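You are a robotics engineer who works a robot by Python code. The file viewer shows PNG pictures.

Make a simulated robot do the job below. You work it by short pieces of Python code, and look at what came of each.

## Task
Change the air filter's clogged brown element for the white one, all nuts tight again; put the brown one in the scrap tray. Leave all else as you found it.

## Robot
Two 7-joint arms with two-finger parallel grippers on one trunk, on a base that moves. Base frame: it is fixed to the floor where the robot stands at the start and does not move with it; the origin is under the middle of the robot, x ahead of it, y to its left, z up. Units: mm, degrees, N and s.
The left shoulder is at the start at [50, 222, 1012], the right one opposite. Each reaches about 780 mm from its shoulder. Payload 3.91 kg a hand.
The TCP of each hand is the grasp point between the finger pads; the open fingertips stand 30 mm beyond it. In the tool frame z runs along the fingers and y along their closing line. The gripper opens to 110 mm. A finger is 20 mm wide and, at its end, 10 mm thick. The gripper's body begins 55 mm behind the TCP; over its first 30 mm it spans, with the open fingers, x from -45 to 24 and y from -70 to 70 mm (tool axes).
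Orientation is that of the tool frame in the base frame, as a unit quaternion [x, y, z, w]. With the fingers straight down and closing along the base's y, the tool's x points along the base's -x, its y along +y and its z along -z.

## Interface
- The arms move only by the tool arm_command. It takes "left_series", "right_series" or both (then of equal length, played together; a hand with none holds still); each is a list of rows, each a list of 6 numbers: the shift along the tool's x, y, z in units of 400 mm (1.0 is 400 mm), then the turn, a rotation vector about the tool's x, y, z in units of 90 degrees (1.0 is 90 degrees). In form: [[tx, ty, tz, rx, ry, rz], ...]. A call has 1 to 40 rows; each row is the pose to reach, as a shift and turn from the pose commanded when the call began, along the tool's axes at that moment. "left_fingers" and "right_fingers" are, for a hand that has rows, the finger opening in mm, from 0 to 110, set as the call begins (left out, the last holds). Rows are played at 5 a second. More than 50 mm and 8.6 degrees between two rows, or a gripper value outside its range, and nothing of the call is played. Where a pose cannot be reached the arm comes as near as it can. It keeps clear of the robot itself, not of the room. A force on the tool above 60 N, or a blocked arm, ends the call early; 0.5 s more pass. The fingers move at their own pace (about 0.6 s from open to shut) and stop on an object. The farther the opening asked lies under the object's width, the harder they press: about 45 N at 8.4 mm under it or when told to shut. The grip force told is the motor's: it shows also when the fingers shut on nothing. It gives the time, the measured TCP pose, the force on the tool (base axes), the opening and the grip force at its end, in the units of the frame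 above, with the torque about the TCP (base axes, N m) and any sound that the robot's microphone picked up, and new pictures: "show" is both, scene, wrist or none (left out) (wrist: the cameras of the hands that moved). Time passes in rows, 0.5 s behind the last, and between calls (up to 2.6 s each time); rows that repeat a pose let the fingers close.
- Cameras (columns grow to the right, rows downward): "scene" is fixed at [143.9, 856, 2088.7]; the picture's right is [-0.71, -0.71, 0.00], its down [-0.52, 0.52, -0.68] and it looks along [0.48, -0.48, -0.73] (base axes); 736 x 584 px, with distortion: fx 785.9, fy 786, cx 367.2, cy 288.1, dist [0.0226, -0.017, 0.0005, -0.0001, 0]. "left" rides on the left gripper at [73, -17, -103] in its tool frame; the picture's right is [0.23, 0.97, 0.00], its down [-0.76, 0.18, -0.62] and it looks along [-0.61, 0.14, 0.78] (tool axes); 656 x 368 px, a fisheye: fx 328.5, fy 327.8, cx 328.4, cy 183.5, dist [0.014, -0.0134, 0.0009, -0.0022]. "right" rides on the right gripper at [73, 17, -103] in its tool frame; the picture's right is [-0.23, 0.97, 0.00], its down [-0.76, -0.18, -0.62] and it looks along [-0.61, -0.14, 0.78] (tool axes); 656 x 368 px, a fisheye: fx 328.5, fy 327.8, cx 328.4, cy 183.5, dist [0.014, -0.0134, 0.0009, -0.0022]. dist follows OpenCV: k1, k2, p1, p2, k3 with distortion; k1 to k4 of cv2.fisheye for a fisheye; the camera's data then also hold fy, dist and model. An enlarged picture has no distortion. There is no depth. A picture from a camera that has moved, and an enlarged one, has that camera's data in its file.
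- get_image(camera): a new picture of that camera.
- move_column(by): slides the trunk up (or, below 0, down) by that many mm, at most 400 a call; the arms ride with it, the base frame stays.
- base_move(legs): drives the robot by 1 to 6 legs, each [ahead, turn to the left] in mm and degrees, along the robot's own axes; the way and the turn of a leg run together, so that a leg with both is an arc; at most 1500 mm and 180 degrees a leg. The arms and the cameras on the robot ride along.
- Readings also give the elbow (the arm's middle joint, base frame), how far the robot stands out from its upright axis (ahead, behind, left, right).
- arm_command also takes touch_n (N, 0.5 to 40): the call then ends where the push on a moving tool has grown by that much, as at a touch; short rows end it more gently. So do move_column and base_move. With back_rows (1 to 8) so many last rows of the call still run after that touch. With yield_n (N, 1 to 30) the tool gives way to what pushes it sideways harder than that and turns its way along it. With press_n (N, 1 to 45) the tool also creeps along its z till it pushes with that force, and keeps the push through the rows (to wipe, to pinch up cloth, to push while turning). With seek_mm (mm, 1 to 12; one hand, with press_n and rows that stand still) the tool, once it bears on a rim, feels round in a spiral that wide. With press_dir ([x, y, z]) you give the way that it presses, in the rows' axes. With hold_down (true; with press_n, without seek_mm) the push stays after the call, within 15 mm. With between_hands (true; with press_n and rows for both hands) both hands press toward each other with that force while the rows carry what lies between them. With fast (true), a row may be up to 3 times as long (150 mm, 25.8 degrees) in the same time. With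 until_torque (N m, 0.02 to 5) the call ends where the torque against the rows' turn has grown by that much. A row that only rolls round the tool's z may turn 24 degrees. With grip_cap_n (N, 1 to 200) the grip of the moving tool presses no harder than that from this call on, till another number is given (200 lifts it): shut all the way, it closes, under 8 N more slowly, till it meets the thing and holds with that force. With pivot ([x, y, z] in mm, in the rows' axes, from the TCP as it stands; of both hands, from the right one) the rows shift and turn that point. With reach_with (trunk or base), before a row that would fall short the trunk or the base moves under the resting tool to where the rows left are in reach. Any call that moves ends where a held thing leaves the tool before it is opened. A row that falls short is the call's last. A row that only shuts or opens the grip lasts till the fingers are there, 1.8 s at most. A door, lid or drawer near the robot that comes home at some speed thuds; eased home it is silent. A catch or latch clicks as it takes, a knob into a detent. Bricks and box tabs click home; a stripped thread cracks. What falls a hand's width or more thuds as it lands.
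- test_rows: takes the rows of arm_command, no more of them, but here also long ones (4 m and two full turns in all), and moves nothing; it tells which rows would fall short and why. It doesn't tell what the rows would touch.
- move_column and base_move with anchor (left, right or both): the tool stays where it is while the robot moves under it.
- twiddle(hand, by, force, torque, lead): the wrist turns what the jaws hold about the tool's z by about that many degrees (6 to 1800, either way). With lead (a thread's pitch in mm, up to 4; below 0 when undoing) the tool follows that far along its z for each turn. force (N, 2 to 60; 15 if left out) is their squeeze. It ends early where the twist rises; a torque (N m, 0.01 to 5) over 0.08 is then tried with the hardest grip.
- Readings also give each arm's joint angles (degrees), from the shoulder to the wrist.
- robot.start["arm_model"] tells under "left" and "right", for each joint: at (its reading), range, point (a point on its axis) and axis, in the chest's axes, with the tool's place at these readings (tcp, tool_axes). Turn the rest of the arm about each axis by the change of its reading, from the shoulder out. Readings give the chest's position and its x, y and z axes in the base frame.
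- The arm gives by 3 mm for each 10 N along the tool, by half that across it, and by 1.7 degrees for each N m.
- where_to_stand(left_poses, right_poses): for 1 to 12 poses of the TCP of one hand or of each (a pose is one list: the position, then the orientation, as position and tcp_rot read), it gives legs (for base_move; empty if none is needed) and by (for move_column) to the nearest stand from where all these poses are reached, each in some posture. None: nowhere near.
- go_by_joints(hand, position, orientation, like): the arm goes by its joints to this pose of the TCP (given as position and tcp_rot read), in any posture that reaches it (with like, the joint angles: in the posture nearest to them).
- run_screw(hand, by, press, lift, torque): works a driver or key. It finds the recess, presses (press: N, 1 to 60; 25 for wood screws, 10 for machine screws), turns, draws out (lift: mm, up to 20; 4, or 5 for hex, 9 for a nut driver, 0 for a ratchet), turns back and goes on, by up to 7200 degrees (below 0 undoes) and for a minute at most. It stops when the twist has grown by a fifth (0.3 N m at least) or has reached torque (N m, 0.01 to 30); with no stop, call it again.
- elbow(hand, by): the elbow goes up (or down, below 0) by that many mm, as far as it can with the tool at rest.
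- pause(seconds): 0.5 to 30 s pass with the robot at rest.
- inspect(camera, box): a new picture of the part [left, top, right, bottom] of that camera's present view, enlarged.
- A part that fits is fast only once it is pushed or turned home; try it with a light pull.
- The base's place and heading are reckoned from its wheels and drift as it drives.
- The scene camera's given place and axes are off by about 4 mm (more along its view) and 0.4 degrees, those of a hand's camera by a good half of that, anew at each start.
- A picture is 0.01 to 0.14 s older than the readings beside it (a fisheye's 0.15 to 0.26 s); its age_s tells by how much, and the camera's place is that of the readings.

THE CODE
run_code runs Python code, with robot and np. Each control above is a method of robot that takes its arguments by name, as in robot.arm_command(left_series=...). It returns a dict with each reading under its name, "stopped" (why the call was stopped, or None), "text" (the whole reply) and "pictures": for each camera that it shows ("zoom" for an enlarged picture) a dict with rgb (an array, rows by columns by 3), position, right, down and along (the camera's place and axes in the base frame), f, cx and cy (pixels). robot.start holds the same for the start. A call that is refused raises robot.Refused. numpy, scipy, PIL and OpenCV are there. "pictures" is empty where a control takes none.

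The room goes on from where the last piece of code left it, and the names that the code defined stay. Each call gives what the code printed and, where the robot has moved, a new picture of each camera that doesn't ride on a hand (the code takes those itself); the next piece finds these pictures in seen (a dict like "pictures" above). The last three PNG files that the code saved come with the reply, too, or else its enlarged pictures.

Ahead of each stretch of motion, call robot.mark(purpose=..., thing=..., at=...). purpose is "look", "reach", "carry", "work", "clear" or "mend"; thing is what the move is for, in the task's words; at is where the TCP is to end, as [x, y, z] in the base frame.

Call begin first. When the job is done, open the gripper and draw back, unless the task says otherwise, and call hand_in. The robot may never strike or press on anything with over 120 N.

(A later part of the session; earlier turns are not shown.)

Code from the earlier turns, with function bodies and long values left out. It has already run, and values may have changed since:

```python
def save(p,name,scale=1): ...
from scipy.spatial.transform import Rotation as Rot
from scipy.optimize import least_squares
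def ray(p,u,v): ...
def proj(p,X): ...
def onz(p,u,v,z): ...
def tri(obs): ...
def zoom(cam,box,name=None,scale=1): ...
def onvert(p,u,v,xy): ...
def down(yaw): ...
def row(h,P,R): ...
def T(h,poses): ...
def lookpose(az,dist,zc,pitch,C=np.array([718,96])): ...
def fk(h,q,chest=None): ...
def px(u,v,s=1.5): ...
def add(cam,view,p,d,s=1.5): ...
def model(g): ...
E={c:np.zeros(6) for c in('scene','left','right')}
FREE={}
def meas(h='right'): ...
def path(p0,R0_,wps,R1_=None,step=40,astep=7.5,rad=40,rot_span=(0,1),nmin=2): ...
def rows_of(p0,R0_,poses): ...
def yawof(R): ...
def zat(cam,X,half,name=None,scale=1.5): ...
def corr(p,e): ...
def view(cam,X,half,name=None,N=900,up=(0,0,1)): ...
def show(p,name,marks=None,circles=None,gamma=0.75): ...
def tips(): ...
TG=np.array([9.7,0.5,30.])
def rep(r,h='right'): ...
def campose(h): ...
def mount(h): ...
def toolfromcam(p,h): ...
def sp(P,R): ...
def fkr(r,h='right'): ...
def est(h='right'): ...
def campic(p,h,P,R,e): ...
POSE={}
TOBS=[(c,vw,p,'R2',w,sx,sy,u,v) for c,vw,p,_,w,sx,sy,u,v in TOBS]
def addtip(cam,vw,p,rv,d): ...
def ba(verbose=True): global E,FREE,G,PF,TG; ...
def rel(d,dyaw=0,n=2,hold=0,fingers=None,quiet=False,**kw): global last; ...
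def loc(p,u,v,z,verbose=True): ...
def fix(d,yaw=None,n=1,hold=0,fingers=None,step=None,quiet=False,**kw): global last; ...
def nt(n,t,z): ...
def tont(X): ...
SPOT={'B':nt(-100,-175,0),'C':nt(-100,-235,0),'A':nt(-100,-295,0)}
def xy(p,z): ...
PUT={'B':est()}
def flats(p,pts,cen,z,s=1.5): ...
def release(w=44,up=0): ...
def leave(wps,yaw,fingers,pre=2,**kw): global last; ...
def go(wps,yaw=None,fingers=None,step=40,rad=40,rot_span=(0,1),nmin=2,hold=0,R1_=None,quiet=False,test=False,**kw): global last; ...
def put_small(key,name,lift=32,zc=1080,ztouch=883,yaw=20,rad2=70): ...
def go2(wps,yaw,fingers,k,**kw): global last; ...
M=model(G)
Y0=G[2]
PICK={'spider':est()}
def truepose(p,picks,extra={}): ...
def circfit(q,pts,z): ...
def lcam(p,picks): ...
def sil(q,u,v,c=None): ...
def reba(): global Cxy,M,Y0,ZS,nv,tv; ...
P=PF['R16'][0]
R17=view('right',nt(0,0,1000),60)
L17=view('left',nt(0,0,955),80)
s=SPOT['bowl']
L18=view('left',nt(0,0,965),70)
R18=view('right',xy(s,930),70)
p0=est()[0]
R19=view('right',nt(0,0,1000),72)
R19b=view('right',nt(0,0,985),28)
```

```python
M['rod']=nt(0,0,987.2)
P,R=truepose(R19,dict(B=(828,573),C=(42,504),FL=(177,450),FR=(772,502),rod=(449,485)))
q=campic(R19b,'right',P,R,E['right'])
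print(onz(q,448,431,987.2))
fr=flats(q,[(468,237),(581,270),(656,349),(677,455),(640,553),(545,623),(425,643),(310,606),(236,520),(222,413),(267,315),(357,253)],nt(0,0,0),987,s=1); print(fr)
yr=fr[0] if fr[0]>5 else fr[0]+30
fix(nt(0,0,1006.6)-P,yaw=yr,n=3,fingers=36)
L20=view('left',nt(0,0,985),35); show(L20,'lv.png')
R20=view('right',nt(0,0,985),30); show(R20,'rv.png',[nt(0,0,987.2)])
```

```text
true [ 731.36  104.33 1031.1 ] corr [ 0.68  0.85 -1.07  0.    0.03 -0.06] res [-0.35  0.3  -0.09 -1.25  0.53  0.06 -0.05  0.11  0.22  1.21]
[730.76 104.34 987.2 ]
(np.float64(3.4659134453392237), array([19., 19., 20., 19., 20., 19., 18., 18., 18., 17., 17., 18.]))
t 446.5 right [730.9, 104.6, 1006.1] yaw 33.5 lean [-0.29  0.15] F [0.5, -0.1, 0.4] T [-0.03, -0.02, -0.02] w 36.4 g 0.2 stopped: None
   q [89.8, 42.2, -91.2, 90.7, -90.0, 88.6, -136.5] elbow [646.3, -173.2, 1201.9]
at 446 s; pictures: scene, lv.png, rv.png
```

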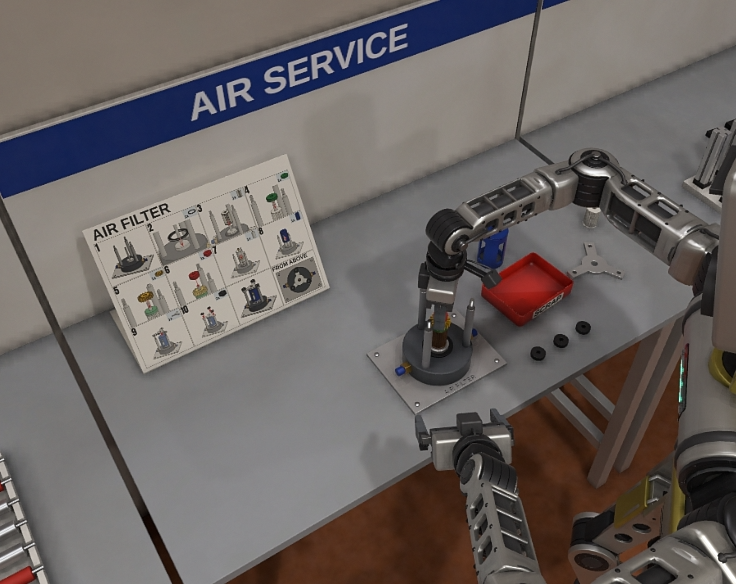

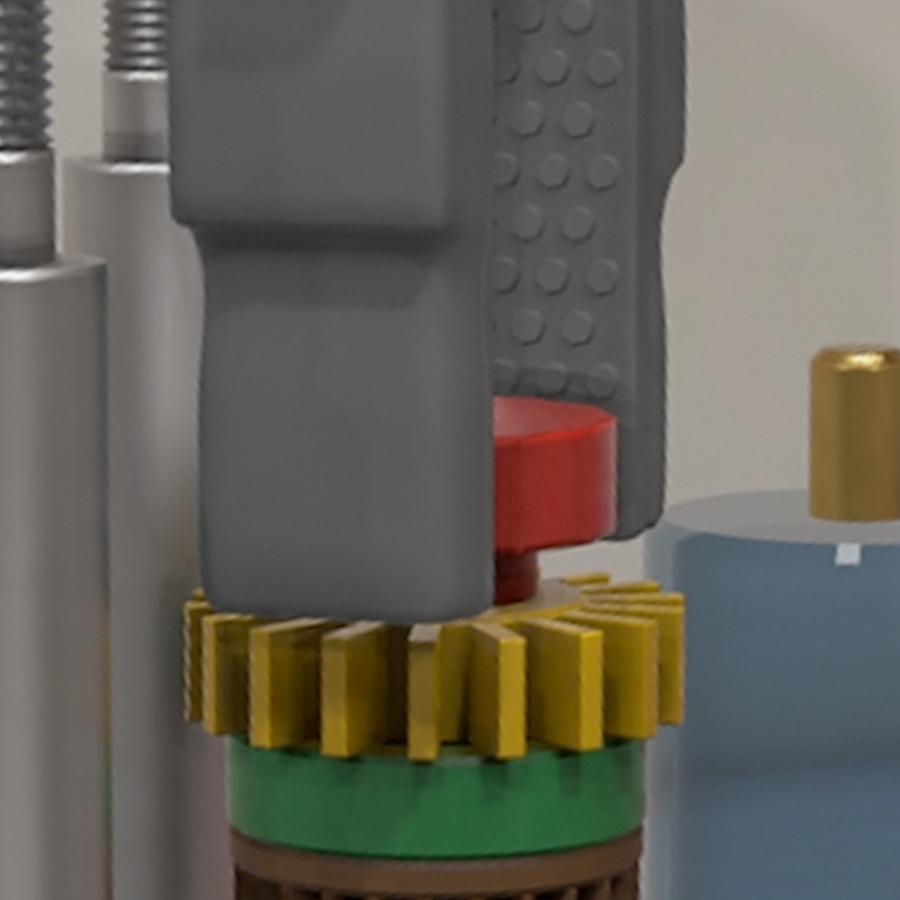

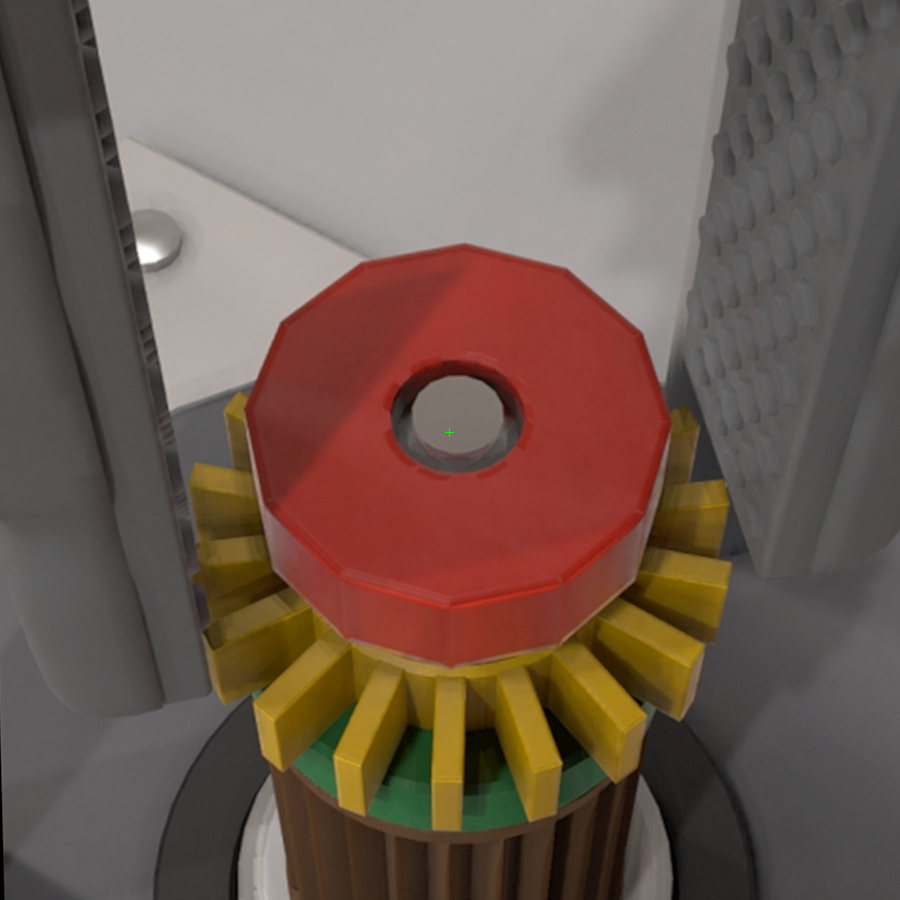

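```python
X,P=loc(R20,457,414,987.2)
d=(X-P)[:2]
robot.mark(purpose='work',thing='red nut of the air filter',at=list(nt(0,0,1016)))
if np.linalg.norm(d)>1.2: fix([d[0],d[1],0.5],fingers=32)
last=robot.twiddle(hand='right',by=-1800,force=20,lead=-1.25); rep(last)
L20=view('left',nt(0,0,985),35); show(L20,'lv.png')
R20=view('right',nt(0,0,990),30); show(R20,'rv.png',[nt(0,0,987.2)])
```

```text
point [731.67 104.9  987.2 ] tcp [ 730.52  104.17 1006.23] offset from axis [1.22 0.68] offset from tcp [1.15 0.73]
t 447.0 right [731.8, 104.8, 1005.6] yaw 33.5 lean [-0.29  0.15] F [-0.6, -1.1, -0.4] T [-0.02, 0.0, -0.01] w 32.5 g 0.1 stopped: None
   q [89.9, 42.0, -91.1, 90.3, -89.9, 88.7, -136.8] elbow [644.8, -174.9, 1203.1]
t 513.8 right [732.8, 103.9, 1010.0] yaw 43.1 lean [-0.72 -0.04] F [-0.1, -0.7, 0.0] T [0.0, 0.03, 0.01] w 42.0 g 0.1 stopped: None
   q [80.4, 41.3, -76.8, 90.1, -96.5, 97.0, -147.0] elbow [643.9, -170.0, 1169.1]
   >> fingers rolled: -910.0
   >> strokes: 6
at 514 s; pictures: scene, lv.png, rv.png
```

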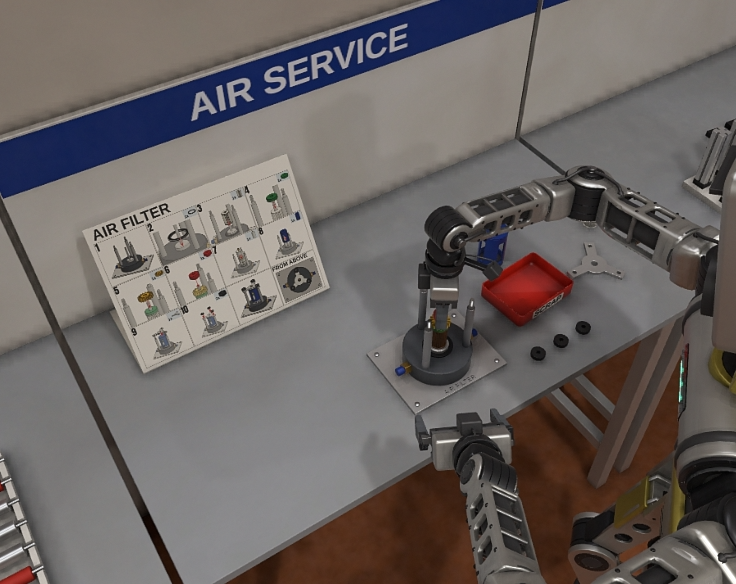

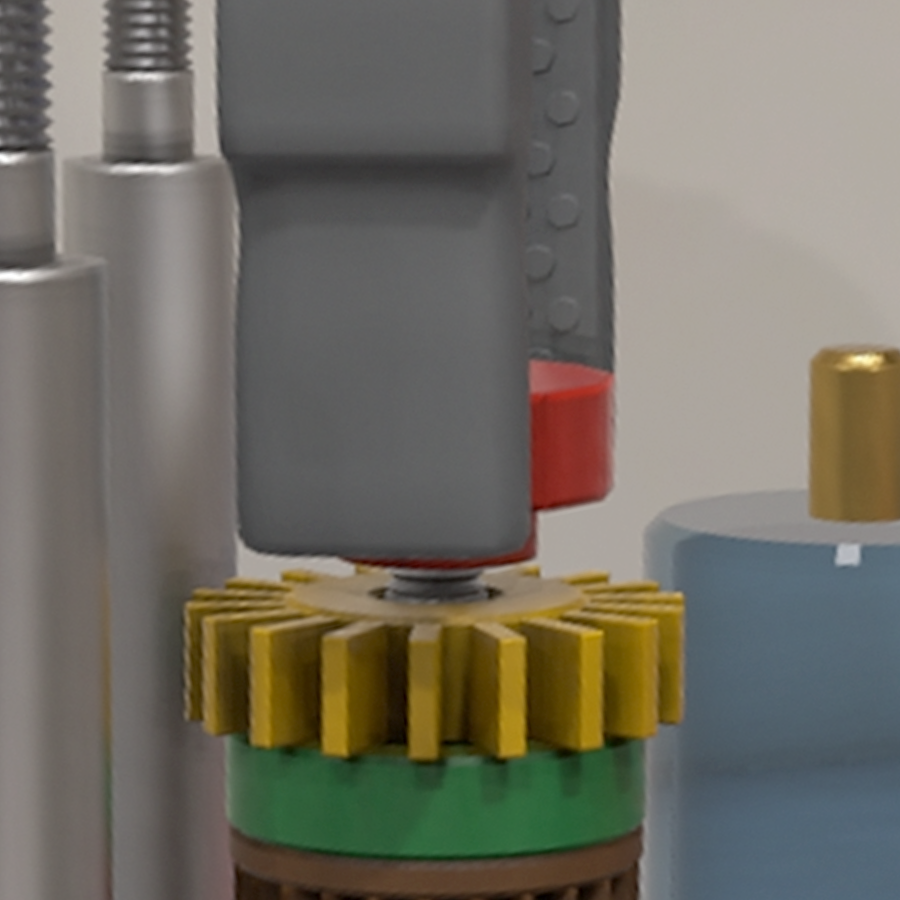

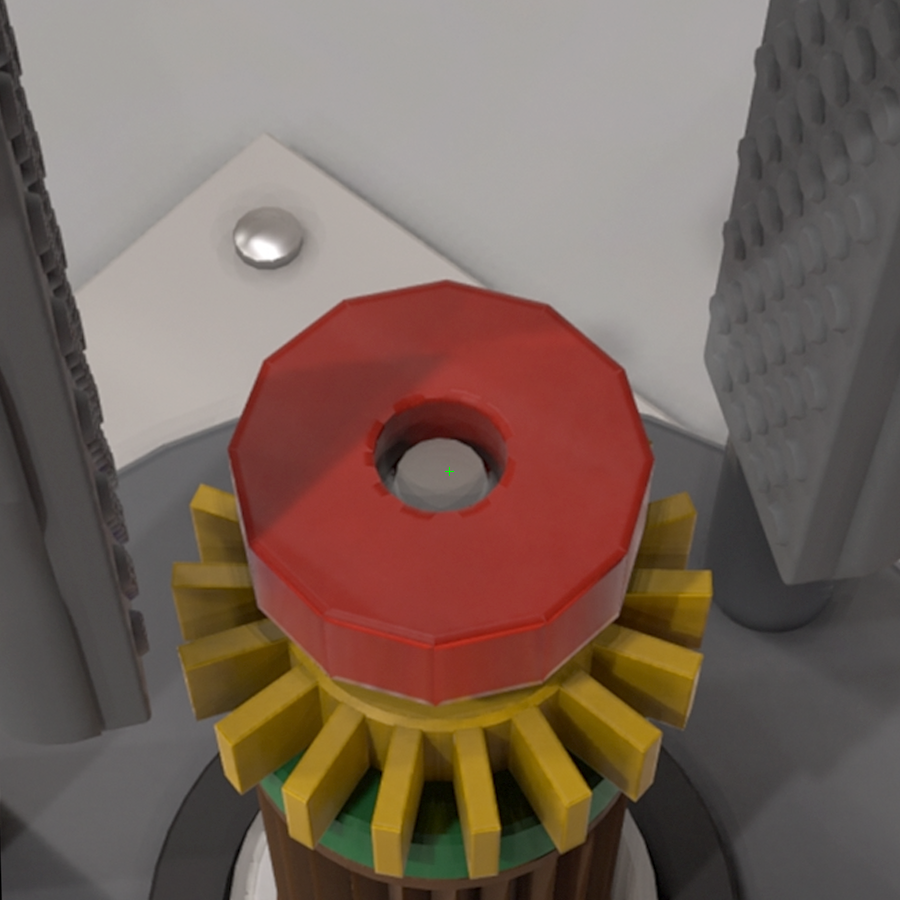

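```python
X,P=loc(R20,441,477,987.2)
fix([X[0]-P[0],X[1]-P[1],-1],fingers=34)
last=robot.twiddle(hand='right',by=-1800,force=15,lead=-1.25); rep(last)
L20=view('left',nt(0,0,985),35); show(L20,'lv.png')
R20=view('right',nt(0,0,995),30); show(R20,'rv.png',[nt(0,0,987.2)])
```

```text
point [730.89 104.27 987.2 ] tcp [ 730.94  103.95 1010.71] offset from axis [0.25 0.32] offset from tcp [-0.05  0.31]
t 514.5 right [730.7, 104.9, 1010.1] yaw 43.1 lean [0. 0.] F [-0.2, -0.3, 0.6] T [-0.02, -0.04, -0.01] w 34.4 g 0.0 stopped: None
   q [80.3, 41.4, -76.9, 90.9, -97.2, 96.7, -146.4] elbow [644.8, -171.0, 1166.0]
t 555.0 right [730.0, 102.5, 1016.8] yaw 43.4 lean [-0.23 -0.34] F [-0.5, 0.2, 0.1] T [-0.01, -0.02, 0.03] w 27.5 g 12.5 stopped: it has come off its thread and is still held
   q [80.0, 40.8, -75.1, 90.1, -97.4, 98.6, -147.2] elbow [644.6, -168.3, 1166.3]
   >> fingers rolled: -540.0
   >> strokes: 4
   >> stopped: it has come off its thread and is still held
at 555 s; pictures: scene, lv.png, rv.png
```

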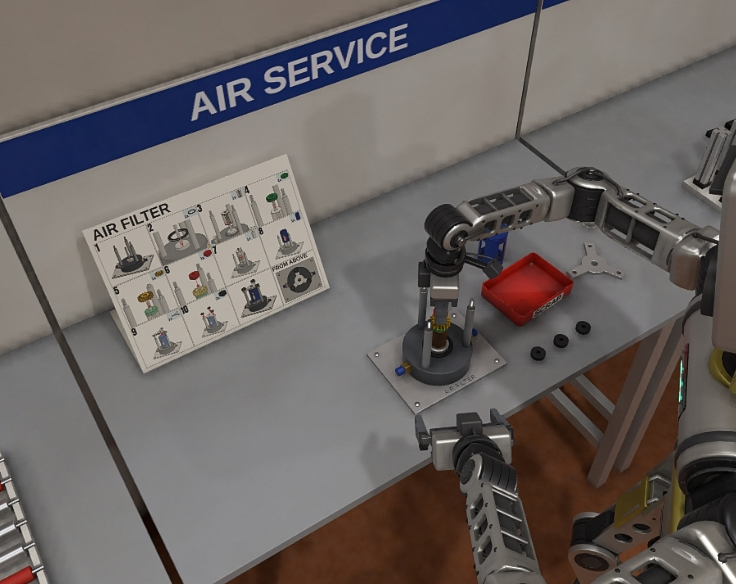

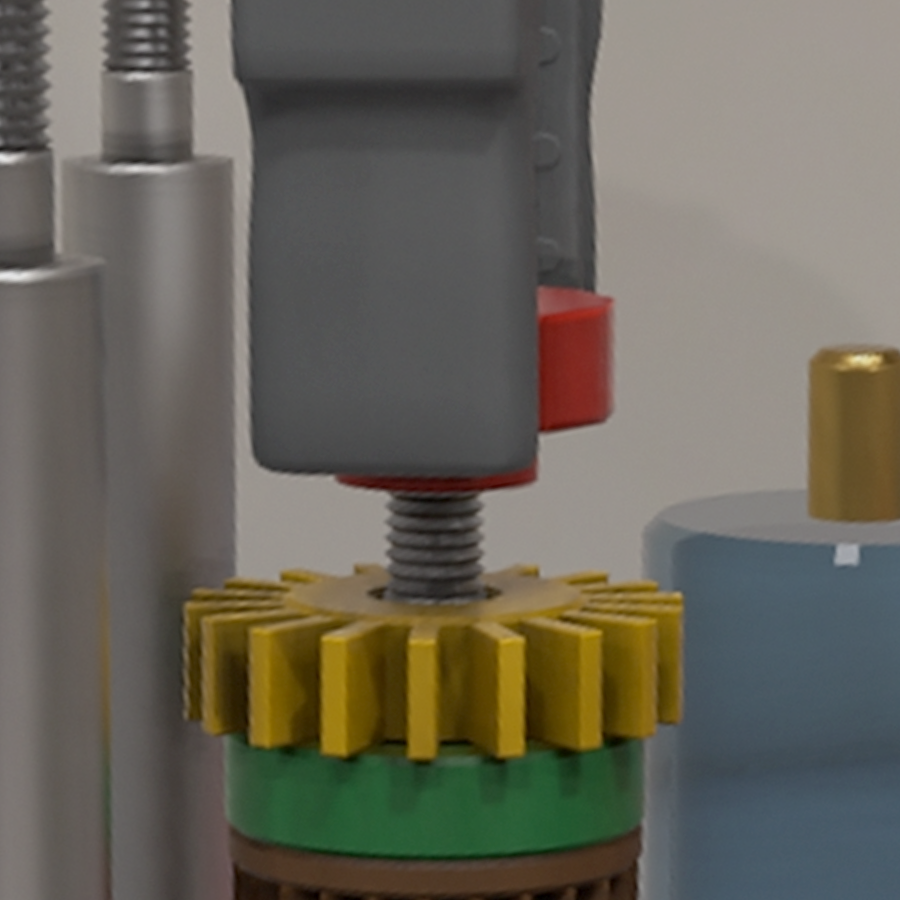

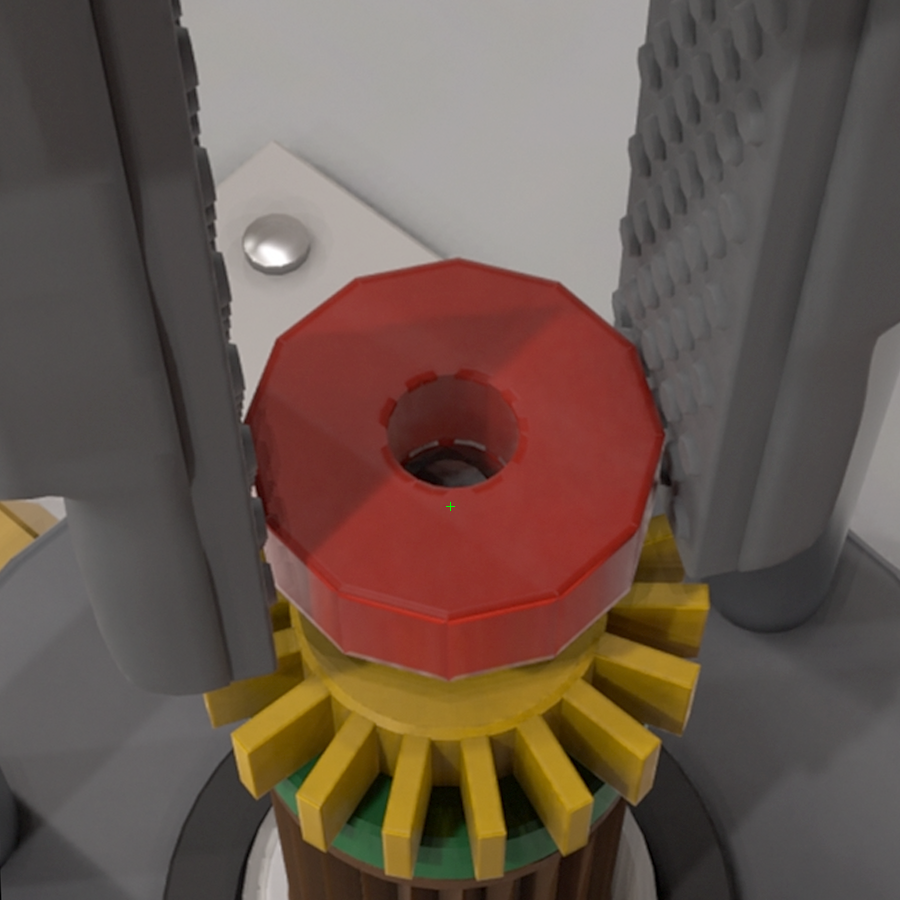

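```python
SPOT['red']=nt(-100,-355,0)
ok=put_small('red','red nut of the air filter',lift=78,zc=1090,ztouch=883.5,yaw=13,rad2=80) if False else None
def carry(key,name,ztop,ztouch,yaw,r1,r2=80,span=(0.2,0.85)):
    p0=est()[0]; s=SPOT[key]
    robot.mark(purpose='carry',thing=name,at=list(xy(s,ztouch)))
    go([xy(p0,ztop),xy(s,ztop-10),xy(s,ztouch+9)],yaw=yaw,rad=[r1,r2],rot_span=span)
    rel([0,0,-16],n=4,touch_n=2.5)
    PUT[key]=est(); print(key,PUT[key][0])
    return last['stopped'] is not None and abs(PUT[key][0][2]-ztouch)<3.5
ok=carry('red','red nut of the air filter',1105,883.5,13.4,38)
if ok:
    robot.mark(purpose='clear',thing='red nut of the air filter',at=list(meas()[0])); release(42)
    robot.mark(purpose='reach',thing='yellow vane of the air filter',at=list(nt(0,0,995)))
    p0=est()[0]
    go2([xy(p0,1105),nt(0,0,1105),nt(0,0,1022)],Y0,50,2,rad=[110,35],rot_span=(0.15,0.8))
    R21=view('right',nt(0,0,1000),72); show(R21,'rv.png',[M[k] for k in('B','C','rod')])
    R21b=view('right',nt(0,0,975),30); show(R21b,'rvb.png',[M['rod']])
    L21=view('left',nt(0,0,985),55); show(L21,'lv.png')
```

```text
t 558.8 right [561.9, -223.6, 893.3] yaw 13.6 lean [ 0.03 -0.23] F [0.5, -0.3, -0.8] T [0.0, 0.01, 0.01] w 26.8 g 42.8 stopped: None
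   q [82.1, 114.4, -115.3, 134.5, -111.9, 65.1, -140.8] elbow [394.0, -417.3, 1213.9]
   err [ 0.78 -0.04  0.48] rows 17
t 560.2 right [561.7, -225.2, 882.3] yaw 13.6 lean [ 0.03 -0.23] F [1.1, 1.3, -0.1] T [-0.01, 0.03, -0.02] w 26.8 g 43.3 stopped: stopped in row 4 (right hand): the force on the tool changed by as much as was asked; the commanded pose now lies on the row's line, as far along as the tool got
   q [81.2, 113.5, -116.1, 133.9, -112.8, 63.6, -140.1] elbow [395.7, -417.6, 1206.0]
   >> stopped in row 4 (right hand): the force on the tool changed by as much as was asked; the commanded pose now lies on the row's line, as far along as the tool got
red [ 561.76 -223.88  882.84]
t 565.1 right [732.1, 102.4, 1021.6] yaw -11.5 lean [-0.08  0.35] F [0.5, 0.0, 0.5] T [0.03, 0.02, 0.03] w 49.7 g 0.1 stopped: None
   q [85.9, 42.0, -81.9, 90.4, -92.8, 95.1, -92.1] elbow [644.3, -172.2, 1185.2]
at 565 s; pictures: scene, rv.png, rvb.png, lv.png
```

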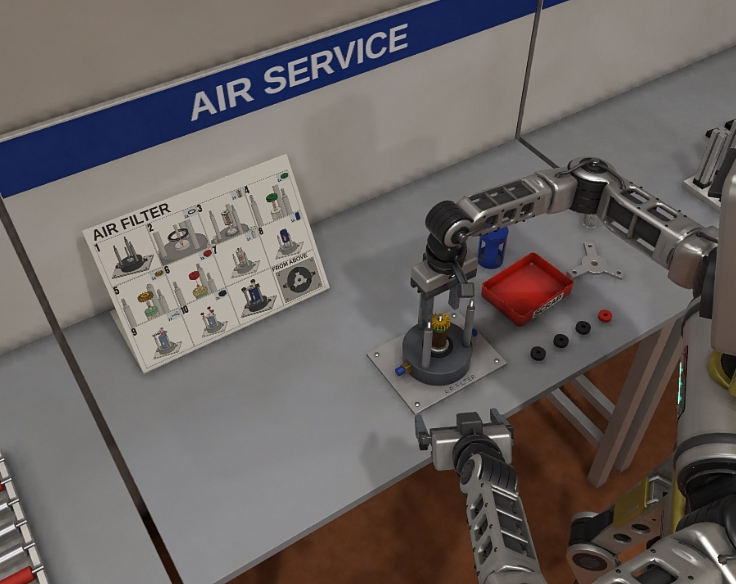

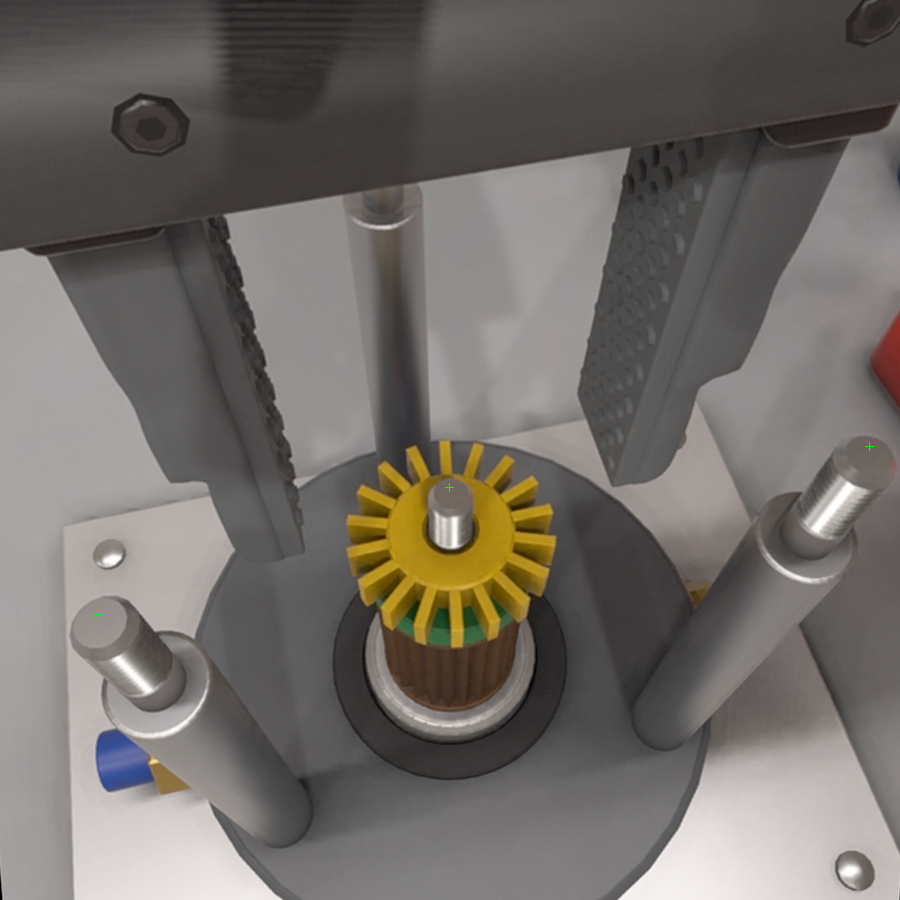

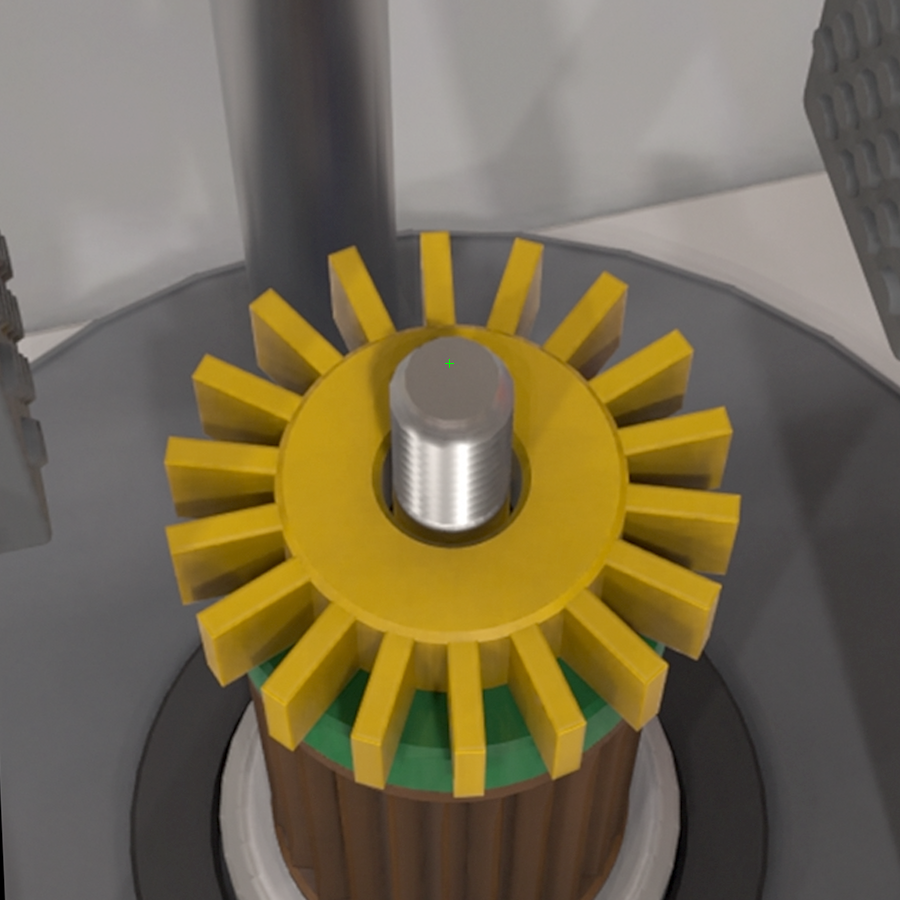

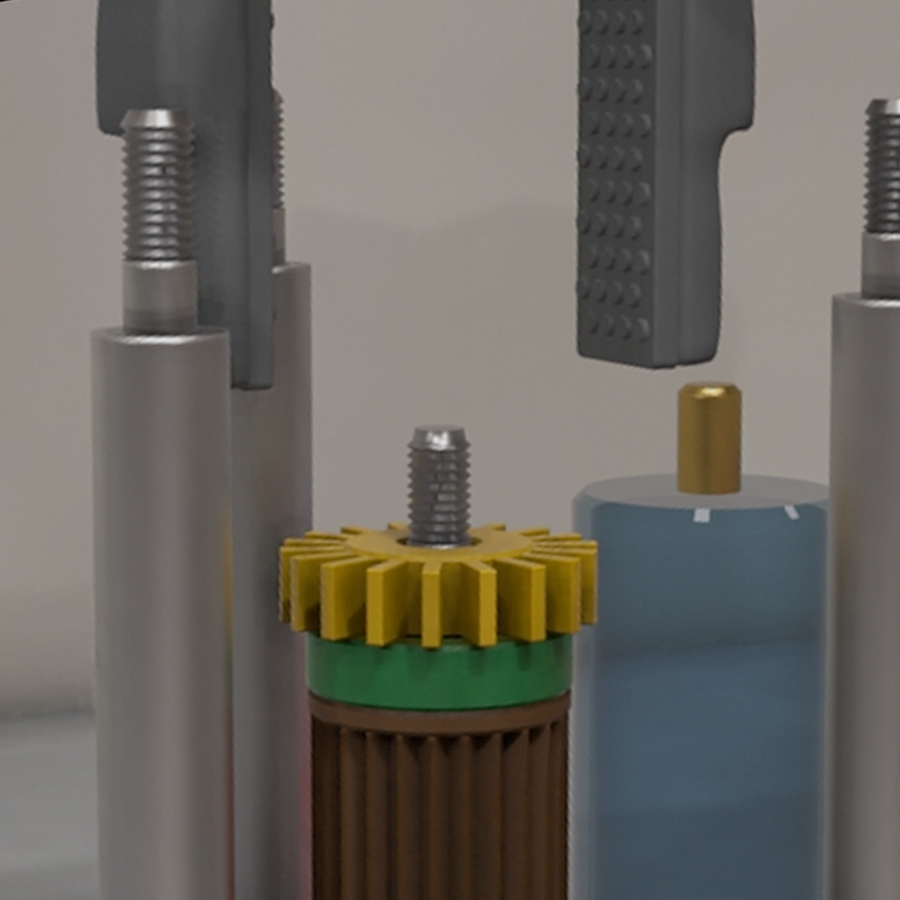

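```python
def ltips(p,picks,tp):
    """height and sideways place of the right TCP from the left camera"""
    q=lcam(p,picks); P,R=est(); w=last['right_grip_width']
    def f(x): return np.r_[np.ravel([(proj(q,P+x+R.apply([sx*TG[0],sy*(w/2+TG[1]),TG[2]]))[0]-uv)/2 for (sx,sy),uv in tp.items()]),x/2]
    s=least_squares(f,np.zeros(3)); print('left says tcp',P+s.x,s.fun[:-3]); return P+s.x,q
M['rod']=nt(0,0,987.2)
Pl,q=ltips(L21,dict(C=(157,113),rod=(438,429)),{(1,1):(272,388),(-1,-1):(579,356),(1,-1):(655,368)})
for n,uv in dict(rod=(438,429),vt=(598,544),vb=(597,615),gb=(571,690)).items(): print(n,sil(q,*uv))
P,R=truepose(R21,dict(B=(869,461),C=(100,628),FL=(109,553),NR=(854,871),rod=(450,496)))
print(est()[0])
```

```text
lcam [-0.8   0.02  1.01  0.03 -0.   -0.01] [ 0.09 -0.93 -0.04  0.95]
left says tcp [ 731.77  103.86 1024.31] [ 0.68  0.17 -0.7  -0.52 -0.01  0.49]
rod (0.01, 987.32)
vt (19.67, 973.04)
vb (19.59, 964.17)
gb (16.43, 954.76)
true [ 733.06  103.36 1022.48] corr [ 1.14  0.42  1.12 -0.02  0.08  0.05] res [-0.42 -0.7  -0.04 -0.16 -0.37  1.12  0.88 -0.08  0.12  0.41]
[ 731.92  102.94 1021.36]
at 565 s; pictures: none, as the robot has not moved
```

```python
R21=view('right',nt(0,0,1000),72); show(R21,'rv.png',[M[k] for k in('B','C','rod')])
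L21=view('left',nt(0,0,985),55); show(L21,'lv.png')
print(est()[0])
```

```text
[ 731.92  102.94 1021.36]
at 565 s; pictures: rv.png, lv.png
```

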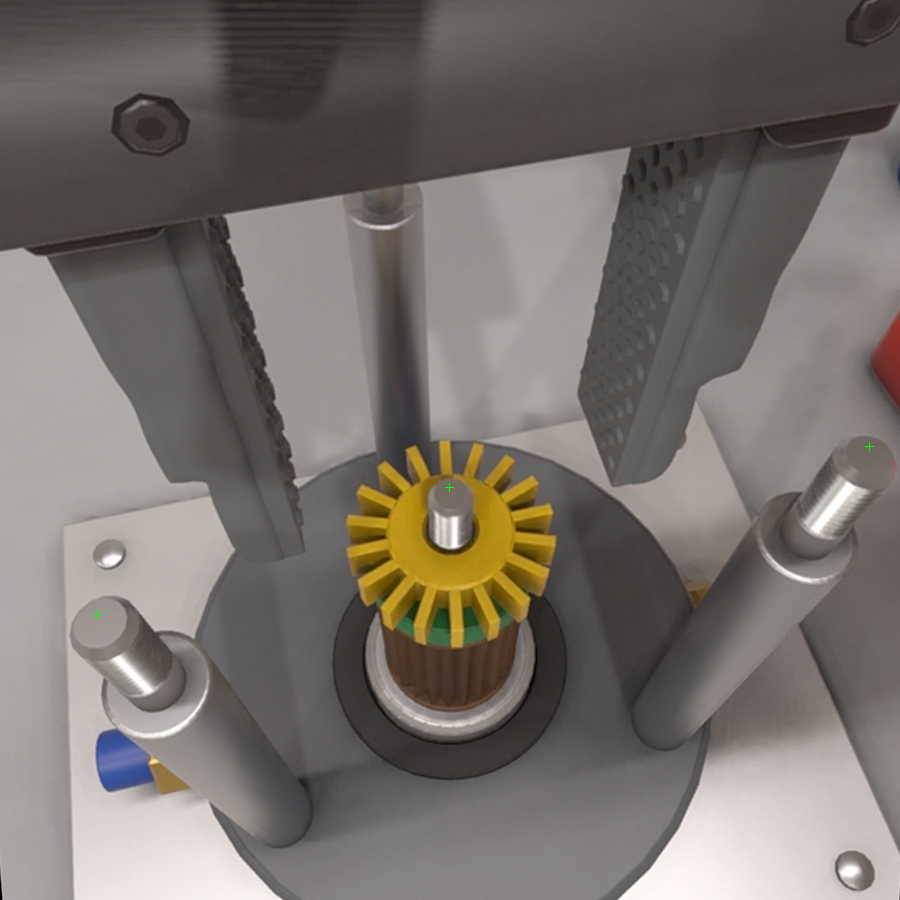

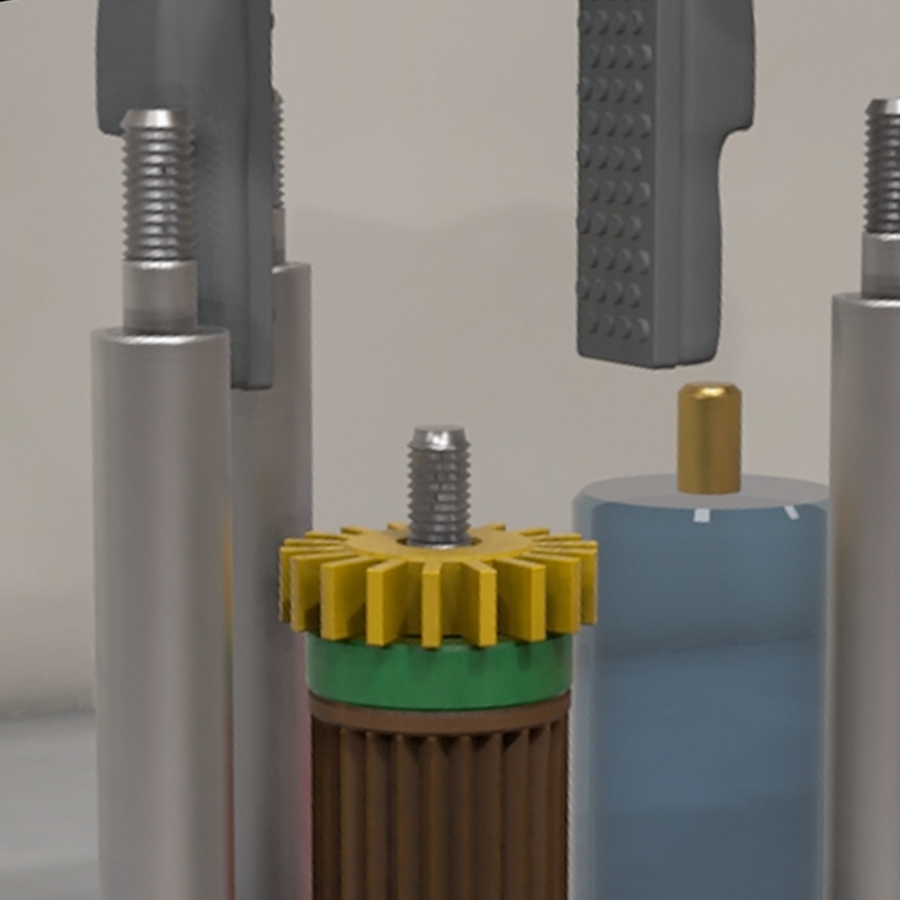

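```python
last=robot.pause(seconds=0.5); rep(last)
R21=view('right',nt(0,0,1000),72); show(R21,'rv.png',[M[k] for k in('B','C','rod')])
L21=view('left',nt(0,0,985),55); show(L21,'lv.png')
print(est()[0])
```

```text
t 565.6 right [732.0, 102.3, 1021.7] yaw -11.5 lean [0.03 0.34] F [0.4, 0.1, -0.1] T [-0.03, 0.02, 0.02] w 49.7 g 0.1 stopped: None
   q [85.9, 42.1, -81.9, 90.4, -92.9, 95.1, -92.1] elbow [644.3, -172.2, 1185.2]
[ 732.1   102.62 1021.42]
at 566 s; pictures: scene, rv.png, lv.png
```

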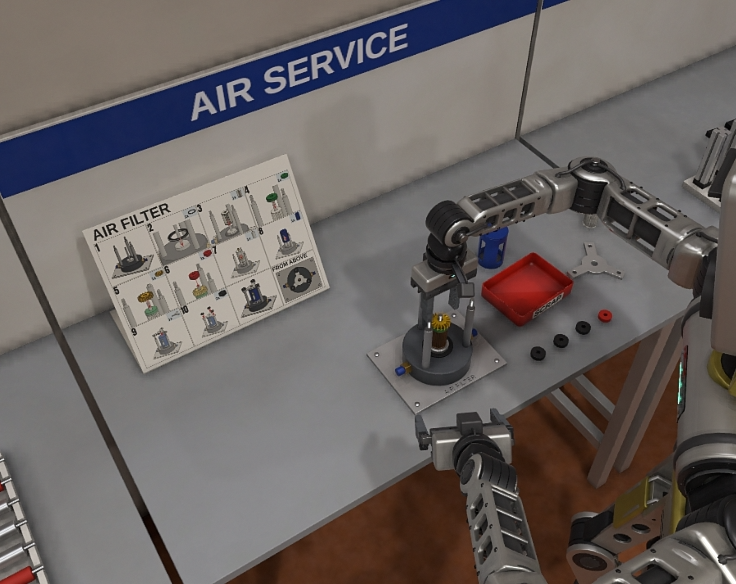

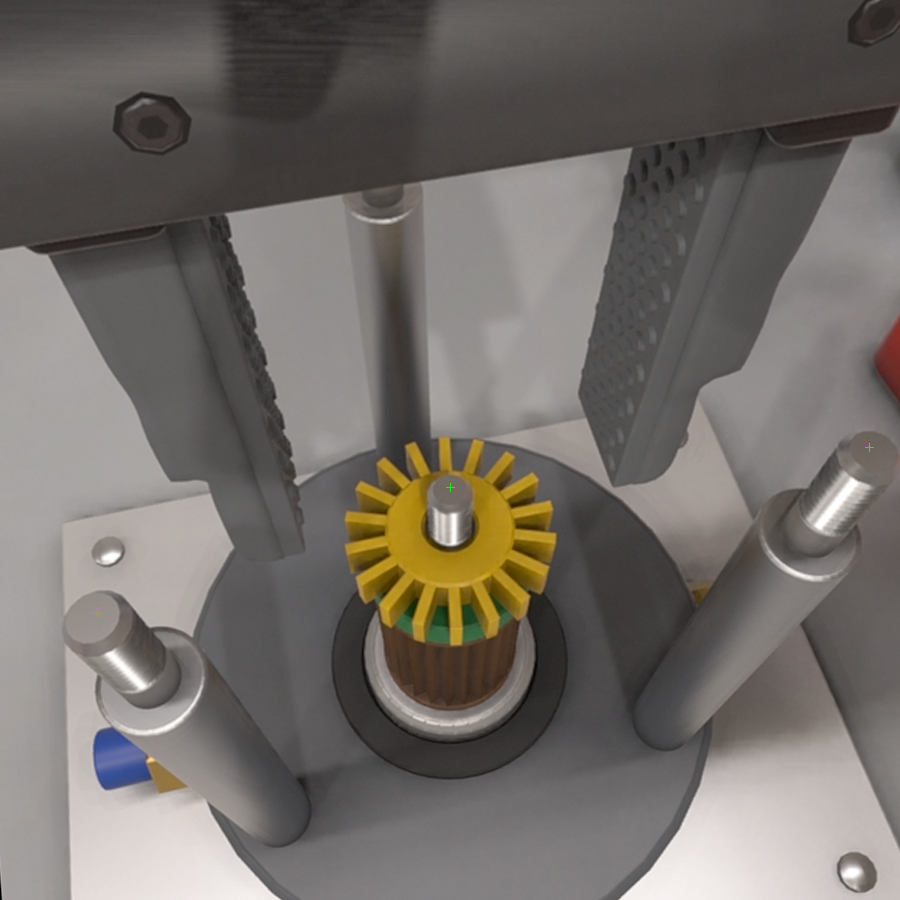

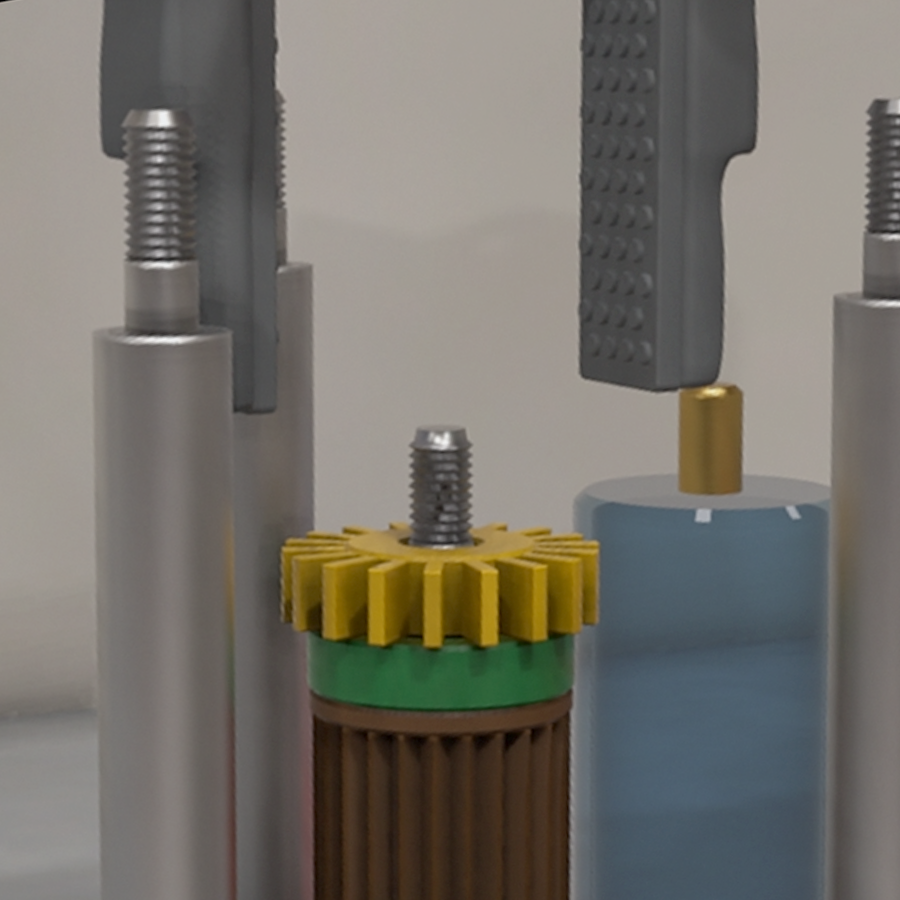

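```python
TOBS=[o for o in TOBS if o[0]=='right']
POSE['R21']=est(); POSE['L21']=est('left')
add('right','R21',R21,dict(B=(873,457),C=(93,623),FL=(108,551),NR=(856,871),rod=(449,493)),1)
add('left','L21',L21,dict(C=(159,113),rod=(440,429)),1)
addtip('left','L21',L21,'R21',{(1,1):(275,411),(-1,-1):(581,378),(1,-1):(658,391)})
addtip('right','R21',R21,'R21',{(1,1):(304,552),(-1,-1):(579,397),(1,-1):(617,485)})
FREE['rod']=nt(0,0,987.2)
reba(); M['rod']=nt(0,0,FREE['rod'][2]); print(FREE['rod']-M['rod'])
ZR=M['rod'][2]
def path(p0,R0_,wps,R1_=None,step=40,astep=7.5,rad=40,rot_span=(0,1),nmin=2):
    pts=[np.array(p0,float)]+[np.array(w,float) for w in wps]
    dense=[pts[0]]
    for i in range(1,len(pts)-1):
        a,b,c=pts[i-1],pts[i],pts[i+1]
        la,lc=np.linalg.norm(b-a),np.linalg.norm(c-b)
        if la<1e-6 or lc<1e-6: continue
        rr=rad[i-1] if hasattr(rad,'__len__') else rad
        d1=min(rr,la*(0.5 if i>1 else 1)); d2=min(rr,lc*(0.5 if i<len(pts)-2 else 1))
        s=b+(a-b)/la*d1; e=b+(c-b)/lc*d2
        for t in np.linspace(0,1,12): dense.append((1-t)**2*s+2*t*(1-t)*b+t*t*e)
    dense.append(pts[-1]); dense=np.array(dense)
    L=np.r_[0,np.cumsum(np.linalg.norm(np.diff(dense,axis=0),axis=1))]
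    if R1_ is None: R1_=R0_
    rv=(R0_.inv()*R1_).as_rotvec(degrees=True)
    n=max(nmin,5)
    while True:
        w=np.ones(n); w[0]=.5; w[-3]=.7; w[-2]=.3; w[-1]=.02
        s=np.cumsum(w)/w.sum()
        fr=np.clip((s-rot_span[0])/(rot_span[1]-rot_span[0]),0,1)
        if np.diff(np.r_[0,s]).max()*L[-1]<=step and np.diff(np.r_[0,fr]).max()*np.linalg.norm(rv)<=astep: break
        n+=1
    P=np.c_[[np.interp(s*L[-1],L,dense[:,k]) for k in range(3)]].T
    return [(P[i],R0_*Rot.from_rotvec(rv*fr[i],degrees=True)) for i in range(n)]
def fix(d,yaw=None,n=1,hold=0,fingers=None,quiet=False,ease=True,**kw):
    """shift by d (base axes) and set the tool upright; sideways part first, eased at the end"""
    global last
    p0,R0_=est(); R1_=down(yawof(R0_) if yaw is None else yaw); d=np.array(d,float)
    rv=(R0_.inv()*R1_).as_rotvec(degrees=True)
    n=max(n,int(np.ceil(np.linalg.norm(rv)/8)))
    fr=list(np.arange(1,n+1)/n)
    if ease and n>1: fr=fr[:-1]+[1-0.25/n,1-0.01/n,1]
    rows=[[float(x) for x in list(R0_.inv().apply(np.r_[d[:2]*min(1,f*1.5),d[2]*f])/400)+list(rv*f/90)] for f in fr]
    rows+=[rows[-1]]*hold
    if fingers is not None: kw['right_fingers']=fingers
    last=robot.arm_command(right_series=rows,**kw)
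    if not quiet: rep(last)
    return last
P=PF['R21'][0]
fix(nt(0,0,ZR-23+1.2+30)-P,yaw=Y0,n=2,fingers=47)
L22=view('left',nt(0,0,972),35); show(L22,'lv.png')
R22=view('right',nt(0,0,975),35); show(R22,'rv.png',[M['rod']])
```

```text
G [ 730.43  104.1   -11.61   54.93 1027.14 1019.15   69.89   95.03  858.7 ] 
sd [0.38 0.33 0.11 0.12 0.55 0.56 0.15 0.18 0.79]
{'scene': array([ 1.51,  4.37, -5.29, -0.34, -0.81, -0.41]), 'left': array([ 0.9 , -2.62, -1.53, -0.1 ,  0.01,  0.21]), 'right': array([ 0.99, -0.06, -1.74, -0.34, -0.18,  0.01])} [-1.07 -0.66 -0.48] [ 9.66  0.96 29.96]
sd right [0.2  0.26 0.59 0.07 0.08 0.09]
{'NR': array([642.84,  25.08, 858.7 ]), 'NL': array([681.1 , 211.25, 858.7 ]), 'FR': array([779.75,  -3.05, 858.7 ]), 'FL': array([818.01, 183.11, 858.7 ]), 'pin': array([ 730.43,  104.1 , 1019.15]), 'A': array([ 784.23,   93.04, 1027.14]), 'B': array([ 693.94,   63.03, 1027.14]), 'C': array([ 713.1 ,  156.23, 1027.14])}
{'rod': array([730.43, 104.24, 987.29])}
rms 0.5912914010948532 [('R1', 'A', array([0.4, 1.7])), ('R10', 'A', array([-0.4, -1.8])), ('R16', 'C', array([-0.6, -1.6]))]
[-0.3  -0.6   0.5   0.11  0.7   0.    0.13  0.41  0.3   0.18 -0.3   0.14
  0.09  0.42 -0.36 -0.36 -0.43  0.23  0.35 -0.18 -0.54 -1.3  -1.59  0.52]
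L0 [-0.06  0.29  0.17  0.04 -0.02  0.  ] [ 377.73  145.74 1240.65]
L1 [-0.   -0.32  0.32  0.02 -0.05 -0.04] [ 465.58  357.67 1240.69]
L15 [-0.34 -0.38 -0.08  0.    0.   -0.03] [ 527.84  288.79 1042.51]
L2 [ 0.92  0.58 -0.2  -0.02  0.03  0.04] [ 528.51  287.92 1042.71]
L21 [-0.13 -0.33  0.02  0.   -0.   -0.  ] [ 527.75  288.47 1043.15]
L3 [-0.08 -0.05 -0.63  0.02  0.02 -0.  ] [ 527.83  288.76 1042.42]
R0 [ 0.1  -0.26 -0.07 -0.02 -0.    0.01] [ 391.65  -96.86 1198.27]
R1 [ 0.19 -1.49  0.31  0.04 -0.11  0.02] [ 593.39  150.46 1197.35]
R10 [ 0.84  0.63  0.93 -0.02 -0.01  0.01] [ 724.13  124.11 1067.43]
R13 [ 0.23  0.25  1.7  -0.03  0.09  0.03] [ 729.91  103.88 1065.04]
R16 [-0.6  -0.24 -0.29  0.01  0.04 -0.13] [ 729.66  105.02 1061.74]
R2 [-0.8   0.98 -1.24  0.03 -0.01 -0.02] [ 695.82   66.96 1092.56]
R21 [ 0.67  0.38 -0.11  0.01  0.05  0.02] [ 732.77  103.   1021.31]
R3 [-0.89 -0.09 -0.84  0.04 -0.06  0.05] [ 693.99   65.45 1042.98]
[0.   0.14 0.  ]
t 566.6 right [728.2, 103.2, 995.8] yaw -11.8 lean [-0.14 -0.22] F [-0.5, -0.5, 0.9] T [-0.01, -0.02, -0.01] w 47.1 g 0.0 stopped: None
   q [83.5, 41.9, -83.1, 91.0, -94.8, 92.8, -91.1] elbow [645.3, -171.0, 1175.3]
at 567 s; pictures: scene, lv.png, rv.png
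```

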